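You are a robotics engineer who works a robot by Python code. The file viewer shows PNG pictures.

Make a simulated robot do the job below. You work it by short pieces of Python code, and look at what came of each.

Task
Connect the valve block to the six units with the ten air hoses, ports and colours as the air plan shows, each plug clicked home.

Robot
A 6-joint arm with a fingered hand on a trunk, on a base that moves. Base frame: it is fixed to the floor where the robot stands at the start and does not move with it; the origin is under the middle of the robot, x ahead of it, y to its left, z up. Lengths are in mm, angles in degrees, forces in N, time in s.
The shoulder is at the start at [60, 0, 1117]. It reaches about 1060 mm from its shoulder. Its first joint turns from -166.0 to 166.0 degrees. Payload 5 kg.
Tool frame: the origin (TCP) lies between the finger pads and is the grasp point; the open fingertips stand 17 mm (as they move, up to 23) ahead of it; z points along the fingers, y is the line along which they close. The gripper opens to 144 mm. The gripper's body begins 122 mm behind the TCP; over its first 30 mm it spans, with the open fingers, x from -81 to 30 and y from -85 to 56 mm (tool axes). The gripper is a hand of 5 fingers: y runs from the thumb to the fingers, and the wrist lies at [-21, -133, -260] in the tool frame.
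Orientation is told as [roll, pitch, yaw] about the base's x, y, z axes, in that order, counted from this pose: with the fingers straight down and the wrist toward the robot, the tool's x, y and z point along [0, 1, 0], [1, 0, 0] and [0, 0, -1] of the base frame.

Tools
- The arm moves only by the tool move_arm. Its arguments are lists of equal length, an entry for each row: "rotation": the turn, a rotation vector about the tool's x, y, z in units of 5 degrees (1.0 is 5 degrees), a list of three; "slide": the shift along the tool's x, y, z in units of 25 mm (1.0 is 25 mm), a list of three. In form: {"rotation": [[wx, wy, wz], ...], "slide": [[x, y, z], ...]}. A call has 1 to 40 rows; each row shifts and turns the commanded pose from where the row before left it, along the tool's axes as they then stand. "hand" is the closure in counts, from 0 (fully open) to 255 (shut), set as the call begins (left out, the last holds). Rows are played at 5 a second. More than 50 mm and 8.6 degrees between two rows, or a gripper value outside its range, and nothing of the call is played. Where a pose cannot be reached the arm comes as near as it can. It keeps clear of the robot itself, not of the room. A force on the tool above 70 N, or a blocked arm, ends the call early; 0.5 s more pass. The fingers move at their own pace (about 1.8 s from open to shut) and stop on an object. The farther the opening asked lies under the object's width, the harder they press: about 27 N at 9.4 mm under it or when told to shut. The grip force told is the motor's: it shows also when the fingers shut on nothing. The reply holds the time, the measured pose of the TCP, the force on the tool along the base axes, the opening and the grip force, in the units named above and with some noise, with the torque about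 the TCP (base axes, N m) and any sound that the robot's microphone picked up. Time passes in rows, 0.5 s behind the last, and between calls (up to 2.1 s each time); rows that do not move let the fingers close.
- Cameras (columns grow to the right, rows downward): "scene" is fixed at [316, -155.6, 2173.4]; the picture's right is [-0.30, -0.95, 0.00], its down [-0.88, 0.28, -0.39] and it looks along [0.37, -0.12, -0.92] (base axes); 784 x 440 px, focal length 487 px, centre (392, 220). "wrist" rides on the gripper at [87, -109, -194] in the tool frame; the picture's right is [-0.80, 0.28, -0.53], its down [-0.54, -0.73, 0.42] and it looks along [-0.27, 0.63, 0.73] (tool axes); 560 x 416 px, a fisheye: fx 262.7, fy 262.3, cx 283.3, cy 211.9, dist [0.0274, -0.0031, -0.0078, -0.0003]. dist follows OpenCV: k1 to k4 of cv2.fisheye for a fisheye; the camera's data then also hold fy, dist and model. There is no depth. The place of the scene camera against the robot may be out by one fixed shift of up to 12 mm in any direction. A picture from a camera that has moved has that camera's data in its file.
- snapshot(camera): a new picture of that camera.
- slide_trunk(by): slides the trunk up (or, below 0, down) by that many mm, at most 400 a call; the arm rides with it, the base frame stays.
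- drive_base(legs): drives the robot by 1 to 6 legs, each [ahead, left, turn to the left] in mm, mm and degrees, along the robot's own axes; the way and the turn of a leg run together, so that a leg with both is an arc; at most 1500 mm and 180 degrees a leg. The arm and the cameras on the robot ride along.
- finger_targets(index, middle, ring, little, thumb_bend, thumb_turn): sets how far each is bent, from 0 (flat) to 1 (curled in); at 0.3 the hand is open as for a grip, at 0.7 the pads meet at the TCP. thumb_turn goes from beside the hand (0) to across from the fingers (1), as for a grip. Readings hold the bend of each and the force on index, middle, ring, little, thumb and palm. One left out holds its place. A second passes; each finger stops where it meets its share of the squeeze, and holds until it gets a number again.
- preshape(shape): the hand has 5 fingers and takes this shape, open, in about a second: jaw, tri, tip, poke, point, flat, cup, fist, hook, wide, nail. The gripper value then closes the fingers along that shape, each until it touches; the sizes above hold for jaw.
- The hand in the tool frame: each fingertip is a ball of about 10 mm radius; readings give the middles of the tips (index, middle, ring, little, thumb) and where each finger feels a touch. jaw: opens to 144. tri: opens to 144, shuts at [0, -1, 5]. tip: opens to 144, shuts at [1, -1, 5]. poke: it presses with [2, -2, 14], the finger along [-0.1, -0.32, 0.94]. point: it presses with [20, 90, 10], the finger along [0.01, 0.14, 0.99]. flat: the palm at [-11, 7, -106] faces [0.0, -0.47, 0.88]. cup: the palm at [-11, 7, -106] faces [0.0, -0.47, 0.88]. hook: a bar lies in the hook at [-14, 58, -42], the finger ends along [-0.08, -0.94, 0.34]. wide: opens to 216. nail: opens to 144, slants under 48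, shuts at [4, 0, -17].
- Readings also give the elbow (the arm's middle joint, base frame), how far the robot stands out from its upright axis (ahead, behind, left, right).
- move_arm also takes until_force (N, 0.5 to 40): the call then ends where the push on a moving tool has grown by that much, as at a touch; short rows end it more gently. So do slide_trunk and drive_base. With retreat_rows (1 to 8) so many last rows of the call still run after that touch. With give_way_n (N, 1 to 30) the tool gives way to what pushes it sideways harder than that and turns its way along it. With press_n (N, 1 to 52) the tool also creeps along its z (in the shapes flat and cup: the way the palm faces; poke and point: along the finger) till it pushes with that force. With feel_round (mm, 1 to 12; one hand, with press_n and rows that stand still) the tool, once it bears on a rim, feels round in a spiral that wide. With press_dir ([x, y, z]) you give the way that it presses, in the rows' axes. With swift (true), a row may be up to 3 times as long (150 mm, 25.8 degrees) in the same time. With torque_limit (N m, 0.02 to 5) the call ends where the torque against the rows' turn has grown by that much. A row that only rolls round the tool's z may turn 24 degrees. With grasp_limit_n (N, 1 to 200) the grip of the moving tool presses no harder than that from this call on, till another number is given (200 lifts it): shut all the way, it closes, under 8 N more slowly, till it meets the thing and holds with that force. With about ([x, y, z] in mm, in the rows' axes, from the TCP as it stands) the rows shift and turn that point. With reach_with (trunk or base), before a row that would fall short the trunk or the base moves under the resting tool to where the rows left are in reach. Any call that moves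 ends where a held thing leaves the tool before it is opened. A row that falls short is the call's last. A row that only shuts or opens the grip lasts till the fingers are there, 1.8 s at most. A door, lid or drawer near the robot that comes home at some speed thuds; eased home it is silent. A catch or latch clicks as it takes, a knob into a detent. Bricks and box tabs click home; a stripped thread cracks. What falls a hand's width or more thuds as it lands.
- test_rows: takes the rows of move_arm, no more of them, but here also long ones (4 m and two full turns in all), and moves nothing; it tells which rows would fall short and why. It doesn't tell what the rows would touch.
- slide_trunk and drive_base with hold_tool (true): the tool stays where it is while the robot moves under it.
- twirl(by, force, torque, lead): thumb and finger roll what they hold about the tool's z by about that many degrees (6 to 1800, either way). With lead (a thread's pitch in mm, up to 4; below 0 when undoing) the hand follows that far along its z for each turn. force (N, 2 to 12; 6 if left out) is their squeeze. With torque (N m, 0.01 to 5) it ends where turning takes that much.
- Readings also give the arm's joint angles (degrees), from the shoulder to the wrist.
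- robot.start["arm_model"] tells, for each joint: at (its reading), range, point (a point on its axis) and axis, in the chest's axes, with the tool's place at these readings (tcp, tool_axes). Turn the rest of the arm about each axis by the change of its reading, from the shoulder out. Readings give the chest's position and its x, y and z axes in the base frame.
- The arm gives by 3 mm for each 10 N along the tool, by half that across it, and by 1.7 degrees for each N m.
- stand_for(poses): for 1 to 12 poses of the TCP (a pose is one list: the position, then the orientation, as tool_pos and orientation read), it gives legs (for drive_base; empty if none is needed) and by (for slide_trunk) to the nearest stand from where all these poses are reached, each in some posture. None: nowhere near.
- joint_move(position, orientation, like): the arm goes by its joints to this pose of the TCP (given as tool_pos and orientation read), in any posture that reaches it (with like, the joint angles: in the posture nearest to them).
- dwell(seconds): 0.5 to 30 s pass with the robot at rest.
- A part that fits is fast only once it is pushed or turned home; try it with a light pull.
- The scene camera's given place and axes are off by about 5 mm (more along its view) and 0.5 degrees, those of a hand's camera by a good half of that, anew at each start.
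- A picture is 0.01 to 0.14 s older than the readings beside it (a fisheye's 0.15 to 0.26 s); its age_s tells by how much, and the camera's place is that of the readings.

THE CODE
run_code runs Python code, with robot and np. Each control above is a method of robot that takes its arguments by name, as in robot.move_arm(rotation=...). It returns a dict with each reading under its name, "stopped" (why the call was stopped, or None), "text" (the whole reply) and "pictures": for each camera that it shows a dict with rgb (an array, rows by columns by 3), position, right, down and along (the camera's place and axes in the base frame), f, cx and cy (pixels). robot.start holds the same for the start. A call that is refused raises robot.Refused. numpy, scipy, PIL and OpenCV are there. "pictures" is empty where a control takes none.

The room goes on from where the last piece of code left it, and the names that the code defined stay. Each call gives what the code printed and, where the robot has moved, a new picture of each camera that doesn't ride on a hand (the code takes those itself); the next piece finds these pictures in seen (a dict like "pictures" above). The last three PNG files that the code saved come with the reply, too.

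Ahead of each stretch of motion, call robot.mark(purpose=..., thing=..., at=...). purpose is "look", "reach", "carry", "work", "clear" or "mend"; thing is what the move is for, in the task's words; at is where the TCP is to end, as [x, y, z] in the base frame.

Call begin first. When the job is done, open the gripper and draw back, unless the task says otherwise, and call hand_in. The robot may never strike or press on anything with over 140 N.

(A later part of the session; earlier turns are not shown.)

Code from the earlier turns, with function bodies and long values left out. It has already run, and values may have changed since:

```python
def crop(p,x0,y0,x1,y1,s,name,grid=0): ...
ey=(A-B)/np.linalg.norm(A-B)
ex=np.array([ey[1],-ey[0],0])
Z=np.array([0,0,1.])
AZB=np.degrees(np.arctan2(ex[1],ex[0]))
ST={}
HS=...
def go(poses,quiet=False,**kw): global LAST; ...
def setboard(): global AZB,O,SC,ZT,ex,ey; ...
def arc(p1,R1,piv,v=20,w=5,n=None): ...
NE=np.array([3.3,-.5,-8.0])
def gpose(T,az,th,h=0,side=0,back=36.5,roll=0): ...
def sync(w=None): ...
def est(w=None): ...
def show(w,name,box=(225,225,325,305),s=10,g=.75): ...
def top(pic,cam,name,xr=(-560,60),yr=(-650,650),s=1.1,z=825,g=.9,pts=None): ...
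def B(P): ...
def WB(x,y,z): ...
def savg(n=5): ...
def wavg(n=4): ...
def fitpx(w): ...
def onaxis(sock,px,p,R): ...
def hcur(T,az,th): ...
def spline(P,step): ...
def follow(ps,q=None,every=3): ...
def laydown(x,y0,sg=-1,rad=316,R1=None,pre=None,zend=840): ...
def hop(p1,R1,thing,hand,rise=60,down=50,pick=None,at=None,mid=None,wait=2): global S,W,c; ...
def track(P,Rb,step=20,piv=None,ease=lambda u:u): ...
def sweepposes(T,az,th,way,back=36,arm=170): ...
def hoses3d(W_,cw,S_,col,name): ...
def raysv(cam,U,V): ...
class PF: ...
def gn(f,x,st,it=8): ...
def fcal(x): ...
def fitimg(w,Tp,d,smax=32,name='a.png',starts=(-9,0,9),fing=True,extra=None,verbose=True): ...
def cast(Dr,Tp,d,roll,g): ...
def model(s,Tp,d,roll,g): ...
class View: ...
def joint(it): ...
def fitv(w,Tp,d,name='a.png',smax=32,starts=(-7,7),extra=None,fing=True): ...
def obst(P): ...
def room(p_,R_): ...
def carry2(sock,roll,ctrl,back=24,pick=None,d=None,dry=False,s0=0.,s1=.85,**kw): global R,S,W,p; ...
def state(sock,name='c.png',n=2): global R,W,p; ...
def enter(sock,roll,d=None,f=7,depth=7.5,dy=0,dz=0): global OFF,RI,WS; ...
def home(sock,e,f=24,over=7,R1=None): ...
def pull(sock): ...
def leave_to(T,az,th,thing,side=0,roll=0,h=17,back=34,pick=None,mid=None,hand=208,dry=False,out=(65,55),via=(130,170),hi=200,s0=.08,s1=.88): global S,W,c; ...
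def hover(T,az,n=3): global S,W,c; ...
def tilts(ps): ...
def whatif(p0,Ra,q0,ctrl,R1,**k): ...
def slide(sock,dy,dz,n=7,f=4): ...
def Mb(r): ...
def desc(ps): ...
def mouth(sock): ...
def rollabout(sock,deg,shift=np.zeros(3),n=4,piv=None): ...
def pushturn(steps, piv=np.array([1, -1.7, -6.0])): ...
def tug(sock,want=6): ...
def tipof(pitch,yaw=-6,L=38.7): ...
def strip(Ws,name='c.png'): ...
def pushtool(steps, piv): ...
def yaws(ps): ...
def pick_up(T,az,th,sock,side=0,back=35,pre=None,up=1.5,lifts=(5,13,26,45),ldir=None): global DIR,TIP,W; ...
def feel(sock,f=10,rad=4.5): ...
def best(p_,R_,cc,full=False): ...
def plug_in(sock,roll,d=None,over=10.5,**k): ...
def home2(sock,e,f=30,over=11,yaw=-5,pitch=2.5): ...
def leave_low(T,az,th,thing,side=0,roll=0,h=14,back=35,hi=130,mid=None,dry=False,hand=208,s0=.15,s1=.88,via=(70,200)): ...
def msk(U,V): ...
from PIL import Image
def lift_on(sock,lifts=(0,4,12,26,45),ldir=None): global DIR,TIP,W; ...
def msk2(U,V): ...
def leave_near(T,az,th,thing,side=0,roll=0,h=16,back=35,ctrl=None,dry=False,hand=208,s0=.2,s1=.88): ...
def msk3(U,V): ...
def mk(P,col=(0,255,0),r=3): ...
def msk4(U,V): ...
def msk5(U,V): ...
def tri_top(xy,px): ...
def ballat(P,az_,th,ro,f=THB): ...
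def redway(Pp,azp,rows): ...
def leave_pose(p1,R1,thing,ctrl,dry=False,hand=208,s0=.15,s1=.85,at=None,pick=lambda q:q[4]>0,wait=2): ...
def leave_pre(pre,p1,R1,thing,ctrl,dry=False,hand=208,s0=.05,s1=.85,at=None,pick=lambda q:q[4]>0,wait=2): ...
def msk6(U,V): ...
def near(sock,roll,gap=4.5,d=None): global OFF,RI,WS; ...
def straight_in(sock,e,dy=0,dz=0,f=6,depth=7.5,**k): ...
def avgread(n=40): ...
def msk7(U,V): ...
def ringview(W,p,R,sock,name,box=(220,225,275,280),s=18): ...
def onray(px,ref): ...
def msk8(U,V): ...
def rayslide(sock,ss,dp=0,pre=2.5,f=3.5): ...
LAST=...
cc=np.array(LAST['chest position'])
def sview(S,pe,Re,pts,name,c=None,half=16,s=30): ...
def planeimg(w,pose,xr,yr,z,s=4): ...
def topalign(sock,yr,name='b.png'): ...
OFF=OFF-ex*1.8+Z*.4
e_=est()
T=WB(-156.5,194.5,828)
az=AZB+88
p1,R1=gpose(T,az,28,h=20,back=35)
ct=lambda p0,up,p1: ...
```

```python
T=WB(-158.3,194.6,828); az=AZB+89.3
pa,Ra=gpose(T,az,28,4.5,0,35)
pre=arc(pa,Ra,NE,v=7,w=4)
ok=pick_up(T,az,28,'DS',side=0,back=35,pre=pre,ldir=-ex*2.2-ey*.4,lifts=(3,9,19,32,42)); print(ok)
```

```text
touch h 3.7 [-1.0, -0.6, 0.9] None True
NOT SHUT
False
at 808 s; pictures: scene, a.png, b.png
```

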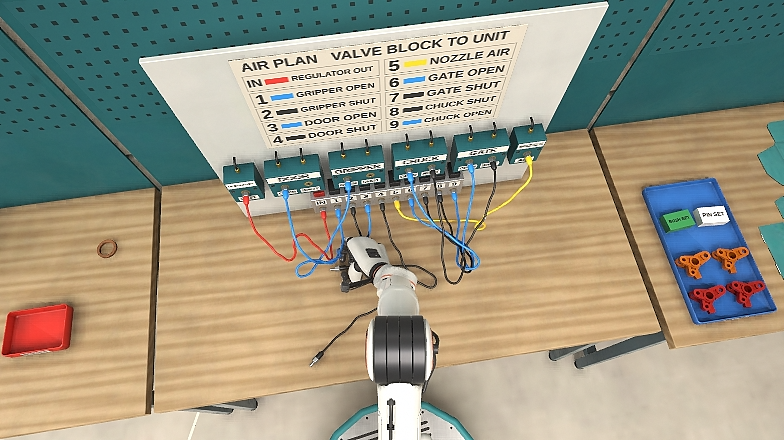

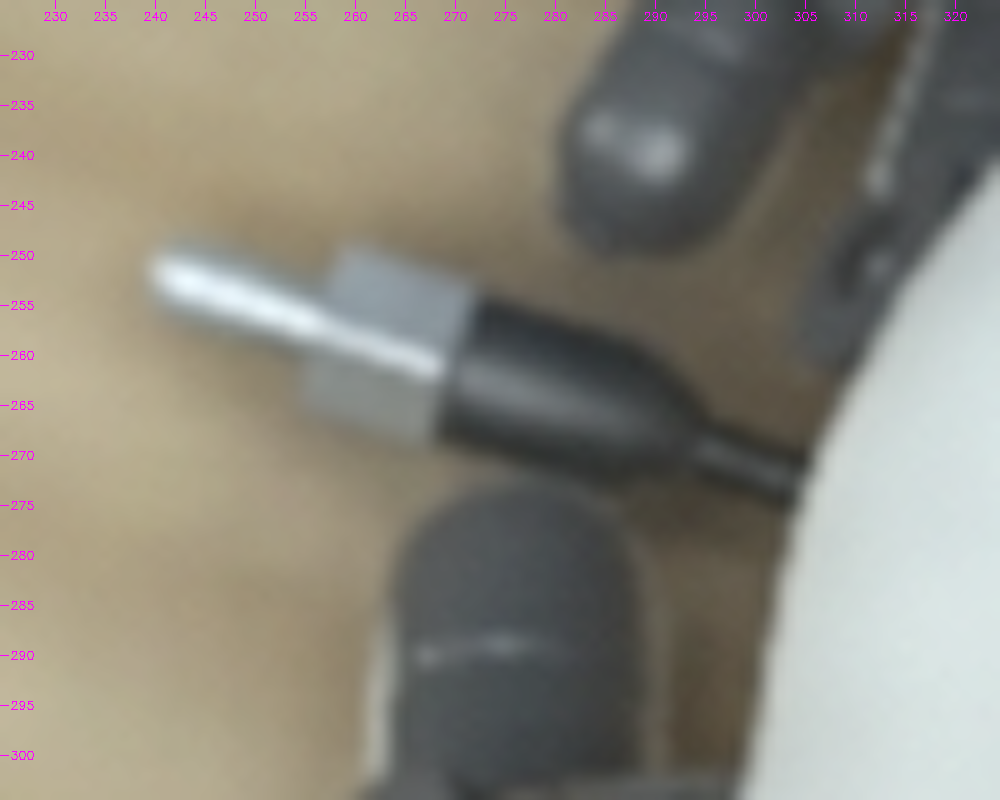

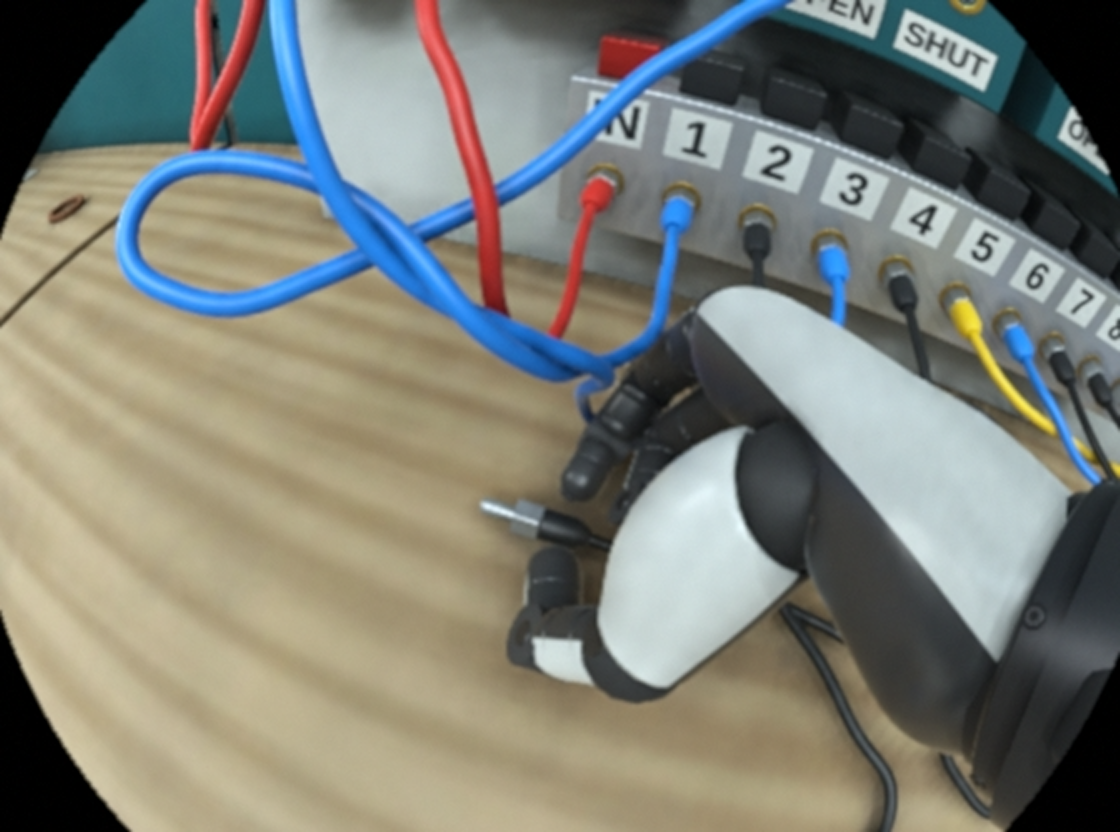

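```python
import inspect
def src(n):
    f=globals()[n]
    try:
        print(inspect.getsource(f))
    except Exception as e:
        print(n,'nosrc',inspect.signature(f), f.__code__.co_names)
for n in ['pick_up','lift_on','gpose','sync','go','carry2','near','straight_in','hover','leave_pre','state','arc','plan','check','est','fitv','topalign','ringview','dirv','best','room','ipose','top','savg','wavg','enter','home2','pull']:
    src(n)
```

```text
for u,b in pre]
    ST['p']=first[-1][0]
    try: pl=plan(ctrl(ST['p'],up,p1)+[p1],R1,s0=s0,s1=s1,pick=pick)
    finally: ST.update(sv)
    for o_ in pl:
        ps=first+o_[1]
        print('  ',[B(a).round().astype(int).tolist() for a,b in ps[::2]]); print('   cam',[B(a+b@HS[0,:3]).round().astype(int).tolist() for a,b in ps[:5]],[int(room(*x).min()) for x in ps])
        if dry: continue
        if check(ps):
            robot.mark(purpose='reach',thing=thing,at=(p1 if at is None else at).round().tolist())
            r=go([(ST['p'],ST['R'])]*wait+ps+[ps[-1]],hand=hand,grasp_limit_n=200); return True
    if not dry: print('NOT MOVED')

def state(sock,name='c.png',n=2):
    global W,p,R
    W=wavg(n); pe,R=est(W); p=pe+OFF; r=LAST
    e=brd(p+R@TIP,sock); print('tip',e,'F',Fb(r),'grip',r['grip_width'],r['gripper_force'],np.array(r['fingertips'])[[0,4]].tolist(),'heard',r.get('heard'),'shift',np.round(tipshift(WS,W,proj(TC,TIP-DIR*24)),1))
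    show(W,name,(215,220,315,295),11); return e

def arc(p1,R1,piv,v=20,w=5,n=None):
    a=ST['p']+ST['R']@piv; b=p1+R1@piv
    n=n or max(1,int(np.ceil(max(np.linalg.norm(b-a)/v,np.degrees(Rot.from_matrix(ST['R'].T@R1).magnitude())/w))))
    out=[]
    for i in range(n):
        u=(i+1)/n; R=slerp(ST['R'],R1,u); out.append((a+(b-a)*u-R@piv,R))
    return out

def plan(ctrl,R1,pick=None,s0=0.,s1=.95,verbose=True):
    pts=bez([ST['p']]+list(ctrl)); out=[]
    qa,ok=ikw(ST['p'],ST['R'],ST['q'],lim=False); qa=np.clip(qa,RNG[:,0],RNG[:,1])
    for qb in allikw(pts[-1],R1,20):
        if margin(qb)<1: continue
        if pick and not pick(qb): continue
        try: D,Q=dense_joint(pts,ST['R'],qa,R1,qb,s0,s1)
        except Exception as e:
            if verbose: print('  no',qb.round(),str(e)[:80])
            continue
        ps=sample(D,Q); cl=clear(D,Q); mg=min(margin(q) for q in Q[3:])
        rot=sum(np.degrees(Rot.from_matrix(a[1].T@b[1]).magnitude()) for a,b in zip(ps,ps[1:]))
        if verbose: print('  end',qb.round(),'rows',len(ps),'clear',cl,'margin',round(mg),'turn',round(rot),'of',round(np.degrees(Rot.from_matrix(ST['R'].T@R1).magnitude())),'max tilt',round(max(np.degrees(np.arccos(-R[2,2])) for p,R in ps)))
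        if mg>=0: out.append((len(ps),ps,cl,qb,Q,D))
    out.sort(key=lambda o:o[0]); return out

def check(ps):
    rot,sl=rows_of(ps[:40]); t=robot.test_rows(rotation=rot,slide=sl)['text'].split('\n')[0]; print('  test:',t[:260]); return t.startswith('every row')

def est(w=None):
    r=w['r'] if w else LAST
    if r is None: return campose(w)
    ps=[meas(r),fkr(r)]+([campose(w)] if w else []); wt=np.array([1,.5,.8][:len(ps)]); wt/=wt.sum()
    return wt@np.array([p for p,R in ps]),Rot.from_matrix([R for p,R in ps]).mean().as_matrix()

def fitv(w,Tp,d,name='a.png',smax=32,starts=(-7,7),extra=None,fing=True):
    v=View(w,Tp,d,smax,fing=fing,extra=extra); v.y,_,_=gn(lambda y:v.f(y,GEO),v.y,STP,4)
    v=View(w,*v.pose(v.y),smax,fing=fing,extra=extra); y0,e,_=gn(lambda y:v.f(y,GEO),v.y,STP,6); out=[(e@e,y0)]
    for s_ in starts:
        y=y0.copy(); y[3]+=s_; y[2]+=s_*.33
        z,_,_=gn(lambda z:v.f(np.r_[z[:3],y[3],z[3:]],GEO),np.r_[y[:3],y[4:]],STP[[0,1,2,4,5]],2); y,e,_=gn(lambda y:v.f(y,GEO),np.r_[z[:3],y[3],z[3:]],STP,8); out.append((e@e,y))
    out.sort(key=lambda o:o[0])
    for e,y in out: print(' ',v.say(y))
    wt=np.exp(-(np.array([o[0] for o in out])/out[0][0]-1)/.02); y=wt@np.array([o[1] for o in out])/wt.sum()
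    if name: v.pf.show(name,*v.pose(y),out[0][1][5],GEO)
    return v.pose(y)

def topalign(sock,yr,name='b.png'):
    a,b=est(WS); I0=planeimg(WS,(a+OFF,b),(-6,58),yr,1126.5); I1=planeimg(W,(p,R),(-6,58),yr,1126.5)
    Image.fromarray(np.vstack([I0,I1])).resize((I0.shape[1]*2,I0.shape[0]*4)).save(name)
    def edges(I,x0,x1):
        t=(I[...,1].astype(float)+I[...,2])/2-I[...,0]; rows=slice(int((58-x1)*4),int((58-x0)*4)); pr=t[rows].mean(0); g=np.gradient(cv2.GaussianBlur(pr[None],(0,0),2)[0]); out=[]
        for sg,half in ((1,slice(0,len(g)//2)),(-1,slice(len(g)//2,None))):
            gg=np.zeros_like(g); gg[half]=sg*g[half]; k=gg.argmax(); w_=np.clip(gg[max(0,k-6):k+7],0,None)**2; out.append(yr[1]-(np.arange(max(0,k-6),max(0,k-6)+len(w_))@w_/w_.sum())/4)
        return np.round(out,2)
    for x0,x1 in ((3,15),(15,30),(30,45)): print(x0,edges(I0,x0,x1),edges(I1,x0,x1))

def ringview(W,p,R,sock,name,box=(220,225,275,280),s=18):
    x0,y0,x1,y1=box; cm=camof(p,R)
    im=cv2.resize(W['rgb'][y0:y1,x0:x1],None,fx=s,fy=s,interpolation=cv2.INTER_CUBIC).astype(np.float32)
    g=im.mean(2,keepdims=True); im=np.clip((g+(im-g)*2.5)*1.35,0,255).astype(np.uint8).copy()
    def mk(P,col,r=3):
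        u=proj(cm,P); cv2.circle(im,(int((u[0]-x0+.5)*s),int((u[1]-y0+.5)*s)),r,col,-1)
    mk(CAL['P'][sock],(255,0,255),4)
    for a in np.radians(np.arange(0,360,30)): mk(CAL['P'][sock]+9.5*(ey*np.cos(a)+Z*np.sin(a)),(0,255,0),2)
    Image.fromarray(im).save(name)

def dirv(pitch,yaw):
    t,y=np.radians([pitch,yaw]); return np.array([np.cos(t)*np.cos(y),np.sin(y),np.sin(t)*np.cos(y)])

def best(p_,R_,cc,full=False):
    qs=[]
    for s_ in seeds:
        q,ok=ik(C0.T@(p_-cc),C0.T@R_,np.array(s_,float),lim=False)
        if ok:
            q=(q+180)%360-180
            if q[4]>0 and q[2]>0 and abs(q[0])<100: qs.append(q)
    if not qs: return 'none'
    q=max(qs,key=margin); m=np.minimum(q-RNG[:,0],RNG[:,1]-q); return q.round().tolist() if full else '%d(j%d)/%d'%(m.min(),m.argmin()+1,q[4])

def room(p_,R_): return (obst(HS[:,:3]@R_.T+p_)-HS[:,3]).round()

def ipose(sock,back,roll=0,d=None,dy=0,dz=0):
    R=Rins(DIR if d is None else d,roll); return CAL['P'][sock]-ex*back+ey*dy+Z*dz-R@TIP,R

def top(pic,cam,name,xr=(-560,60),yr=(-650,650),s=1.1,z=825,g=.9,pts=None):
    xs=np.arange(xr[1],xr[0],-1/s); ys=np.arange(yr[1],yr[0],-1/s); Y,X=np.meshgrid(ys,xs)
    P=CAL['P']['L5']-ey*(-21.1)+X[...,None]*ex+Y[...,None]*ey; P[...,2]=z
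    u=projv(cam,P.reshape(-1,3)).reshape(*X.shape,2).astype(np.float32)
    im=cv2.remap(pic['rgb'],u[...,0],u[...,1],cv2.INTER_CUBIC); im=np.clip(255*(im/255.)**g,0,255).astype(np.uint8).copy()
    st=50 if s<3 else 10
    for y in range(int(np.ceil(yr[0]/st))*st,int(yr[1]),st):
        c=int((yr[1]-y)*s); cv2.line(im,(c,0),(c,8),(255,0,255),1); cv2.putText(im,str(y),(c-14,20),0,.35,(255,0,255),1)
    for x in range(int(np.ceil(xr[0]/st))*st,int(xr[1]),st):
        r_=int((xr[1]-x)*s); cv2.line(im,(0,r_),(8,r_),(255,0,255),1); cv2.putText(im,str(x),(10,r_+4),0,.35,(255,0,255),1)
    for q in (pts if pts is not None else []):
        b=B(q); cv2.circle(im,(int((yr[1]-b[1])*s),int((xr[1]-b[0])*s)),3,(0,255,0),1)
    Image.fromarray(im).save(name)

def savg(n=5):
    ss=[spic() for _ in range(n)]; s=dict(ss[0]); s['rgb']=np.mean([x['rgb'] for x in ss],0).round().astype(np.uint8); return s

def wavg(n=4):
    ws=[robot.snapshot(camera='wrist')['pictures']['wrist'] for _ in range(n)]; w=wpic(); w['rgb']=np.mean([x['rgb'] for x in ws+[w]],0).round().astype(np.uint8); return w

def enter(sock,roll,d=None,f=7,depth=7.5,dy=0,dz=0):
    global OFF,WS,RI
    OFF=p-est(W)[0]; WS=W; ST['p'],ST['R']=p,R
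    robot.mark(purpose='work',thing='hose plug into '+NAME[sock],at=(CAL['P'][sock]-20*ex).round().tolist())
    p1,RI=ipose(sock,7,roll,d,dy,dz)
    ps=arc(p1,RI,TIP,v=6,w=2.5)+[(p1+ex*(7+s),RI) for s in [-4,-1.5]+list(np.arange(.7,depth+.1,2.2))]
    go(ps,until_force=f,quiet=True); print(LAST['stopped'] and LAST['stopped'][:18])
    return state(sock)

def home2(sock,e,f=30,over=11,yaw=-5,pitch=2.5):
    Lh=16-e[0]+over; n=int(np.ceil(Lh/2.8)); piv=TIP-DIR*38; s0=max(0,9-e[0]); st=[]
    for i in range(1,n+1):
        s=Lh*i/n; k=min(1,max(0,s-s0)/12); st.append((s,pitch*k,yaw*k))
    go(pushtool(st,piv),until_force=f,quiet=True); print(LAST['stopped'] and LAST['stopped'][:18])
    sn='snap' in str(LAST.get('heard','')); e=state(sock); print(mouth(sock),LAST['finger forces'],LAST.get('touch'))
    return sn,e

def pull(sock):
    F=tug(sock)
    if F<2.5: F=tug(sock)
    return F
at 808 s; pictures: none, as the robot has not moved
```

```python
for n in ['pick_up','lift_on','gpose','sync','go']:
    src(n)
W=wavg(3); Image.fromarray(W['rgb']).resize((1120,832),Image.LANCZOS).save('a.png')
S=savg(4); Image.fromarray(S['rgb']).resize((1568,880),Image.LANCZOS).save('b.png')
print(LAST['text'][:1500])
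```

```text
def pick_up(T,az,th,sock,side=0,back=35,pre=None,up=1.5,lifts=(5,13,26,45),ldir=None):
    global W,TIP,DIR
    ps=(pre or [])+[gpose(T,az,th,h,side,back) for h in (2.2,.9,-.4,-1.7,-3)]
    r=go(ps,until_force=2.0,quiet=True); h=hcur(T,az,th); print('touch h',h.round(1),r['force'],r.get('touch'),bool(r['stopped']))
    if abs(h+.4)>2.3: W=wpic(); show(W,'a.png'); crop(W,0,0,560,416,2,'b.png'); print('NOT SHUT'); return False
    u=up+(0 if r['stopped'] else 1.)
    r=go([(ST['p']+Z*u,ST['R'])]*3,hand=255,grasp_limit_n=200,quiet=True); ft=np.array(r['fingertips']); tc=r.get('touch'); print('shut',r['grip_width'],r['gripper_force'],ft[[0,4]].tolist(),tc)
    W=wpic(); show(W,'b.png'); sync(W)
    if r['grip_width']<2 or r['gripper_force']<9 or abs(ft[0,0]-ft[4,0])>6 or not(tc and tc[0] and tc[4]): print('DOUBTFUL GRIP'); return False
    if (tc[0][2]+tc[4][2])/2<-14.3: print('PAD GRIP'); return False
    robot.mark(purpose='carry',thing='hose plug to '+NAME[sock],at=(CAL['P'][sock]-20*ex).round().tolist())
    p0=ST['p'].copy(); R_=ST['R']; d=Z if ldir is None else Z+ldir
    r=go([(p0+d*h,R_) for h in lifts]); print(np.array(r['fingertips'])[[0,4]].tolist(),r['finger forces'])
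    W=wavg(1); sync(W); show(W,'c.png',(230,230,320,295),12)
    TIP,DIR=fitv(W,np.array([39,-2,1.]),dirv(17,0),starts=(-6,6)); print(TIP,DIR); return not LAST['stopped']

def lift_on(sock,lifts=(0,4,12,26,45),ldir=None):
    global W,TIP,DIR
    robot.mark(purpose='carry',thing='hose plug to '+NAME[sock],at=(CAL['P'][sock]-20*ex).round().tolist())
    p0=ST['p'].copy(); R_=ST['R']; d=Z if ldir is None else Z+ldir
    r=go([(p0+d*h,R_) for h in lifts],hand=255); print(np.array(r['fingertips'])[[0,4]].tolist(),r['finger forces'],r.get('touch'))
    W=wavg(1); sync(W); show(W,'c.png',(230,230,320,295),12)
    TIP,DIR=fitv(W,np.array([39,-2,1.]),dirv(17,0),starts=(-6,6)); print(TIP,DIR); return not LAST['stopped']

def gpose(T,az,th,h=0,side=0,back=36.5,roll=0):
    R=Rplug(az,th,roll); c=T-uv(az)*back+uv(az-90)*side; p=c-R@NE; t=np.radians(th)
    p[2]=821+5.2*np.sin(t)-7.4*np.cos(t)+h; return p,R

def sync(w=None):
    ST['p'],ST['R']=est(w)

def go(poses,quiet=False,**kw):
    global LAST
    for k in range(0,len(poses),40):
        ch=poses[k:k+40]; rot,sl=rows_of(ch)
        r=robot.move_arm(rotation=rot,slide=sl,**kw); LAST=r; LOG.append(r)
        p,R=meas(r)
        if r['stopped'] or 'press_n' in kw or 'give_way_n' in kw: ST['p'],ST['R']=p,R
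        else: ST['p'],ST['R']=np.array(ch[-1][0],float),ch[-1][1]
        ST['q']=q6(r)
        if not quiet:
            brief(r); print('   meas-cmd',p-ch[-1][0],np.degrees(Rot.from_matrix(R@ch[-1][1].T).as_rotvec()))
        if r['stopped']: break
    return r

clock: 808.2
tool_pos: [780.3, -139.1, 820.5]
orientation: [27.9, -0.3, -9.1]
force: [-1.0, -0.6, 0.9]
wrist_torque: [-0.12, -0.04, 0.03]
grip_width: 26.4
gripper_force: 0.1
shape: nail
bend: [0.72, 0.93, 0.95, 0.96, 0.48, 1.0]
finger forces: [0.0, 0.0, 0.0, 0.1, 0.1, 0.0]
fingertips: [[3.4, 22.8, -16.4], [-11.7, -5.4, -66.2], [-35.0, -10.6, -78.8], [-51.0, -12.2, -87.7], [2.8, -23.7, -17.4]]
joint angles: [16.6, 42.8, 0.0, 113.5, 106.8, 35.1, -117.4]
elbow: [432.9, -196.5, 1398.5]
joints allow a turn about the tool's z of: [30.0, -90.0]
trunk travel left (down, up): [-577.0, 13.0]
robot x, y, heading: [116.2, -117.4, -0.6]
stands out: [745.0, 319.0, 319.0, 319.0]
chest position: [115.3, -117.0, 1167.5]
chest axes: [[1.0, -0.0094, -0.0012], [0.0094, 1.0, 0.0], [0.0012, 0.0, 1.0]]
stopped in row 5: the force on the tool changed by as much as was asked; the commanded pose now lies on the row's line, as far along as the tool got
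at 808 s; pictures: a.png, b.png
```

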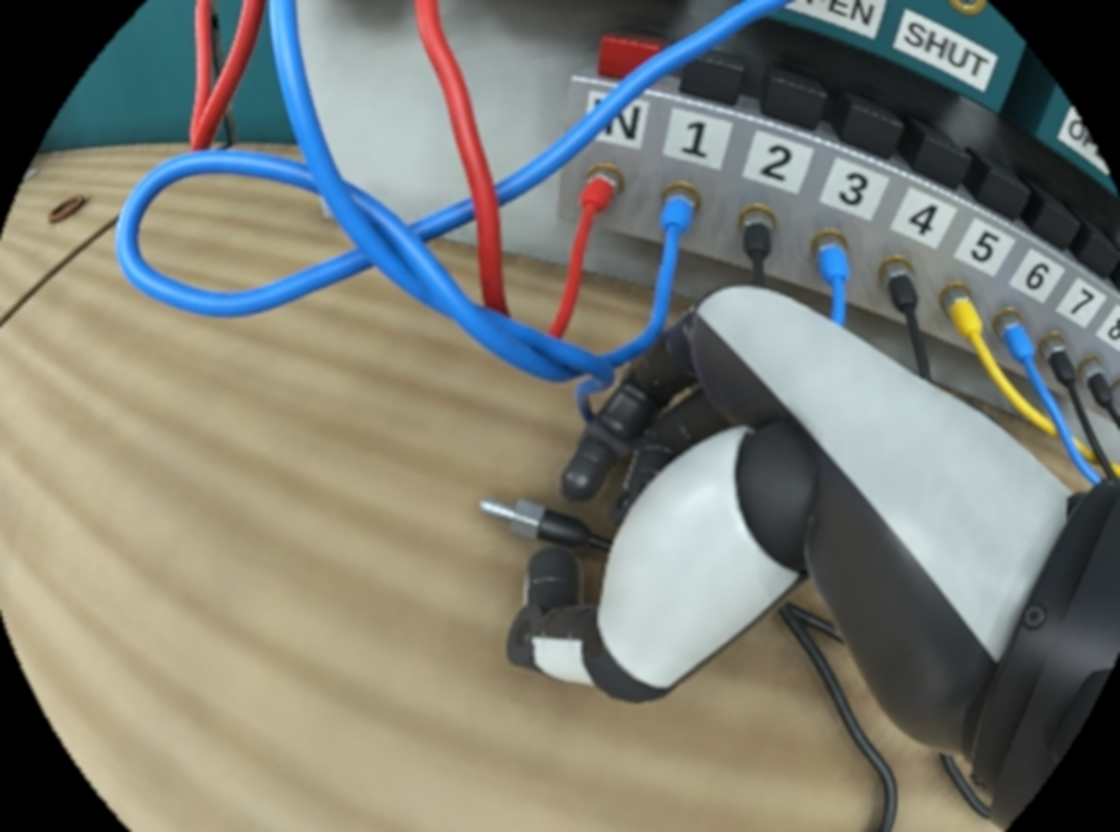

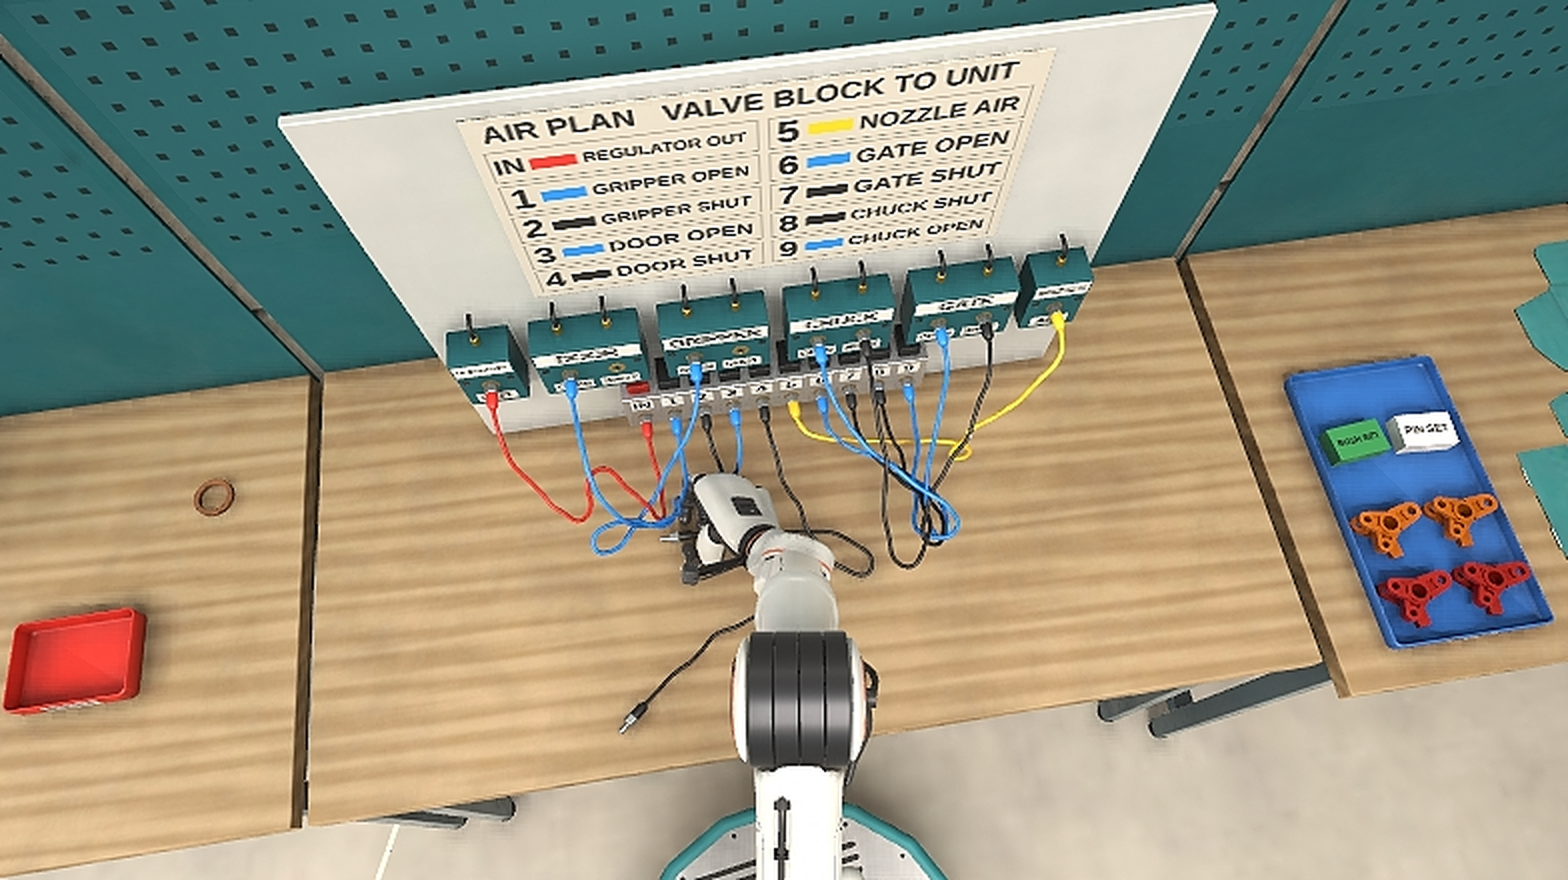

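```python
print(B(T),az-AZB, hcur(T,az,28))
robot.mark(purpose='reach',thing='black hose plug (free end of port 4 hose)',at=gpose(T,az,28,0,0,35)[0].round().tolist())
ps=[gpose(T,az,28,h,0,35) for h in (2.4,1.1,-.2,-1.5,-2.8)]
r=go(ps,until_force=3.0,quiet=True); h=hcur(T,az,28); print('touch h',h.round(1),r['force'],r.get('touch'),r['finger forces'],r['stopped'])
W=wavg(2); crop(W,0,0,560,416,2,'b.png'); show(W,'a.png')
```

```text
[-158.3  194.6  828. ] 89.3 3.650000769803455
touch h -0.3 [0.4, 0.7, 2.2] None [0.0, 0.1, 0.0, 0.1, 0.0, 0.1] stopped in row 5: the force on the tool changed by as much as was asked; the commanded pose now lies on the row's line, as far along as the tool got
at 810 s; pictures: scene, b.png, a.png
```

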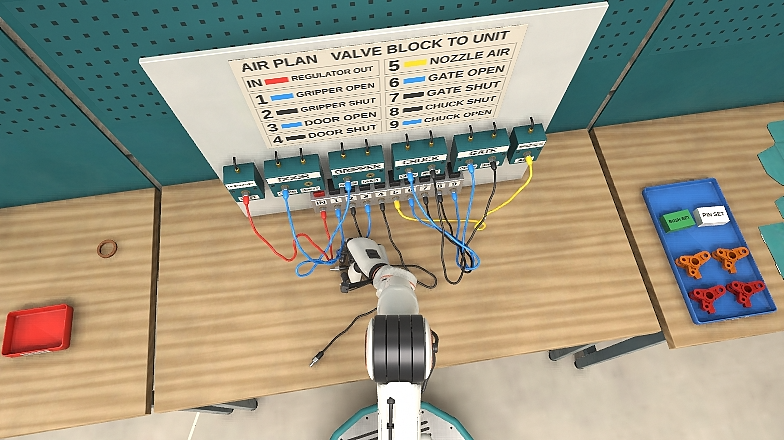

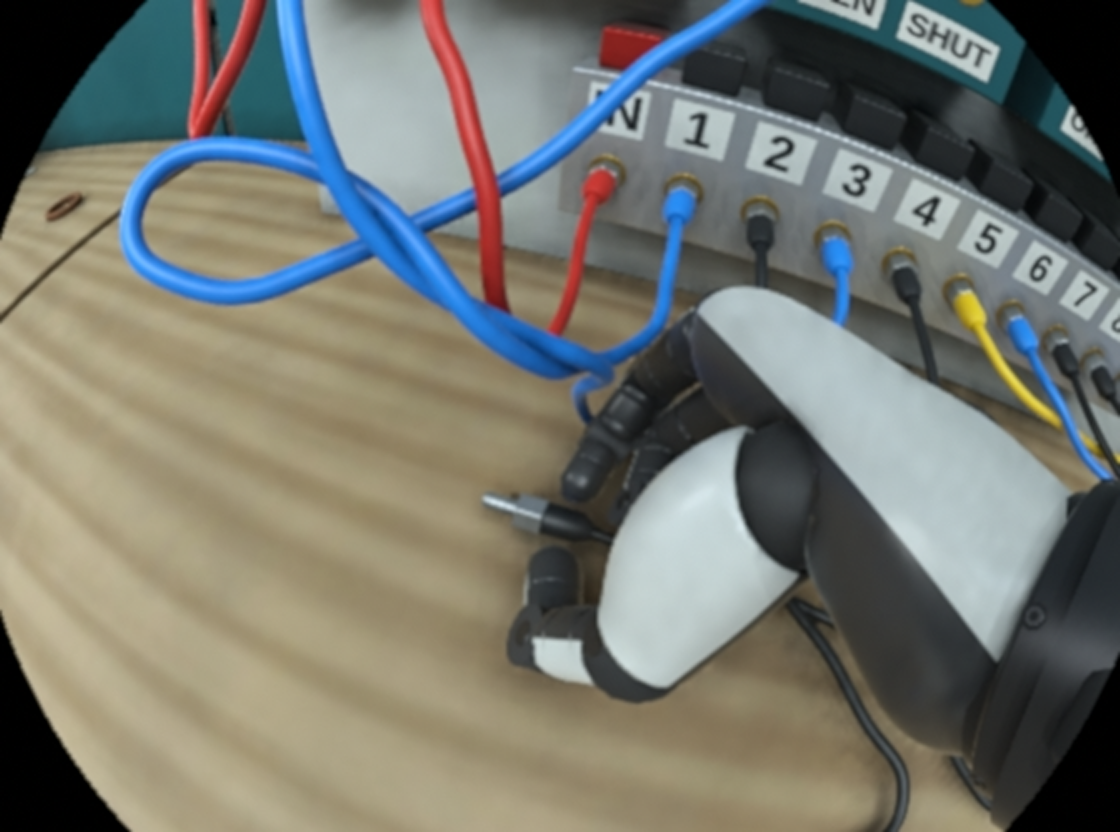

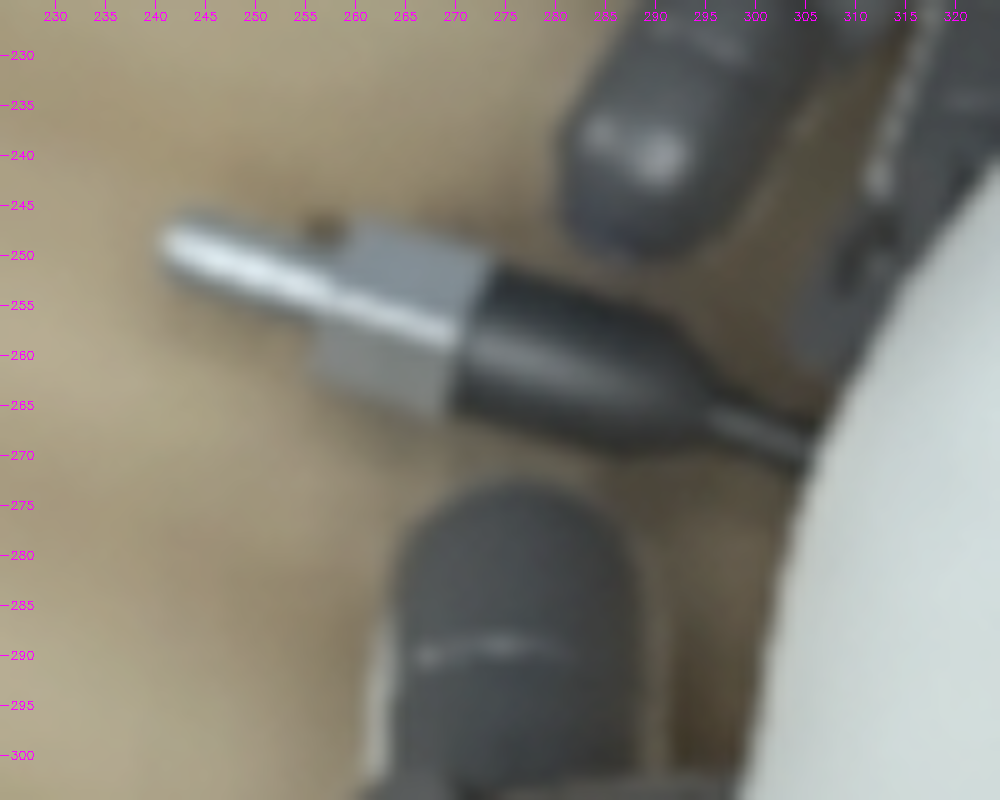

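```python
r=go([(ST['p']+Z*1.5,ST['R'])]*4,hand=255,grasp_limit_n=200,quiet=True); ft=np.array(r['fingertips']); tc=r.get('touch'); print('shut',r['grip_width'],r['gripper_force'],ft[[0,4]].tolist(),tc)
W=wavg(2); show(W,'b.png'); sync(W)
S=savg(4); top(S,SC,'c.png',(-490,30),(-320,460),1.9)
```

```text
shut 7.7 7.4 [[4.7, 11.4, -16.9], [3.5, -18.4, -18.3]] [[4.5, 6.3, -10.6], None, None, None, [5.7, -9.9, -8.8]]
at 812 s; pictures: scene, b.png, c.png
```

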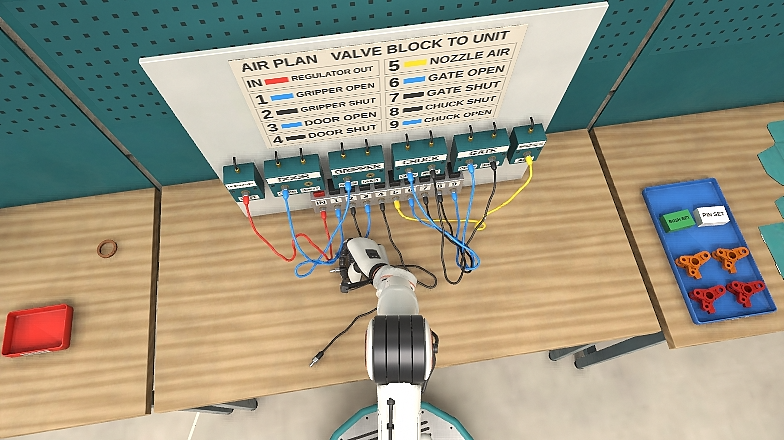

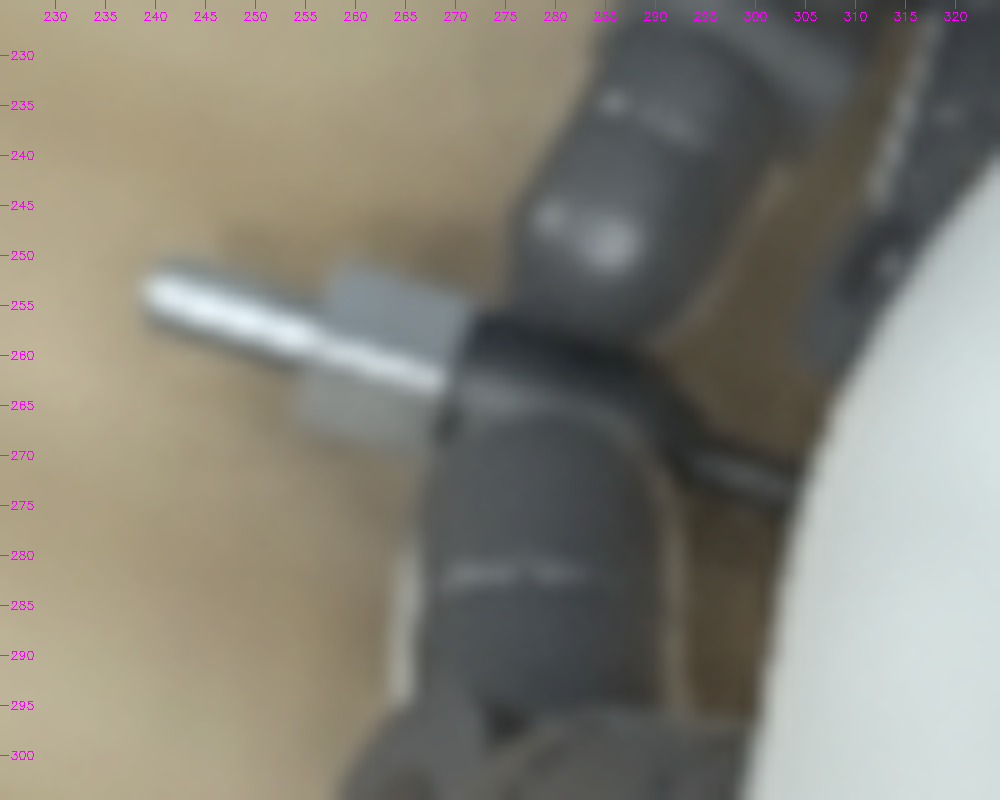

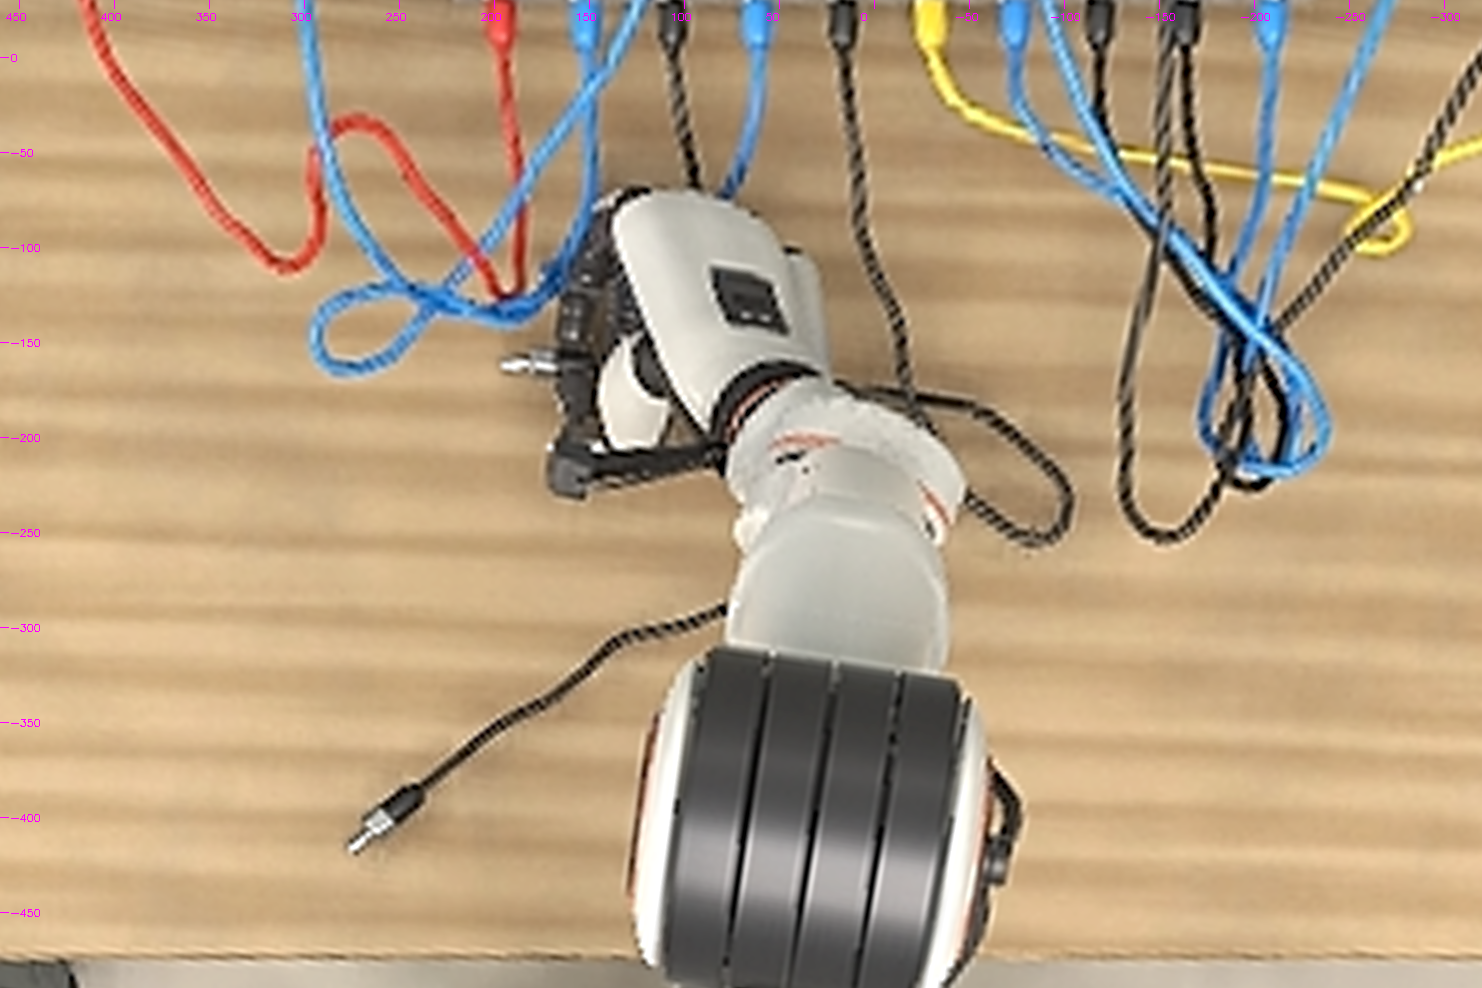

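```python
ok=lift_on('DS',lifts=(0,1,4,11,23,40),ldir=-ex*2.2-ey*.4)
print(ok,LAST['gripper_force'],LAST['force'])
crop(W,0,0,560,416,2,'b.png')
```

```text
t 813.6 stop None p [688.6, -140.7, 857.3] F [-0.2, 0.3, -1.2] w 3.7 12.5 q [21, 31, 130, 107, 39, -124] tr 1167.4 {'touch': [[3.7, 4.8, -8.7], None, None, None, [4.9, -8.8, -9.0]], "joints allow a turn about the tool's z of": [40.0, -80.0]}
   meas-cmd [ 0.49 -0.81 -0.81] [ 0.07  0.04 -0.19]
[[4.0, 11.6, -15.1], [3.0, -15.9, -17.0]] [19.2, 0.0, 0.0, 0.0, 19.5, 0.0] [[3.7, 4.8, -8.7], None, None, None, [4.9, -8.8, -9.0]]
  rms 3.73 tip [35.2 -2.2  7.2] pitch 26.3 yaw 1.7 pinch at 38.7
  rms 5.29 tip [37.  -2.1  3.8] pitch 23.2 yaw 0.3 pinch at 38.6
  rms 5.35 tip [38.2 -3.2  2. ] pitch 18.3 yaw -2.0 pinch at 38.6
[35.21 -2.22  7.19] [0.9  0.03 0.44]
True 12.5 [-0.2, 0.3, -1.2]
at 814 s; pictures: scene, c.png, a.png, b.png
```

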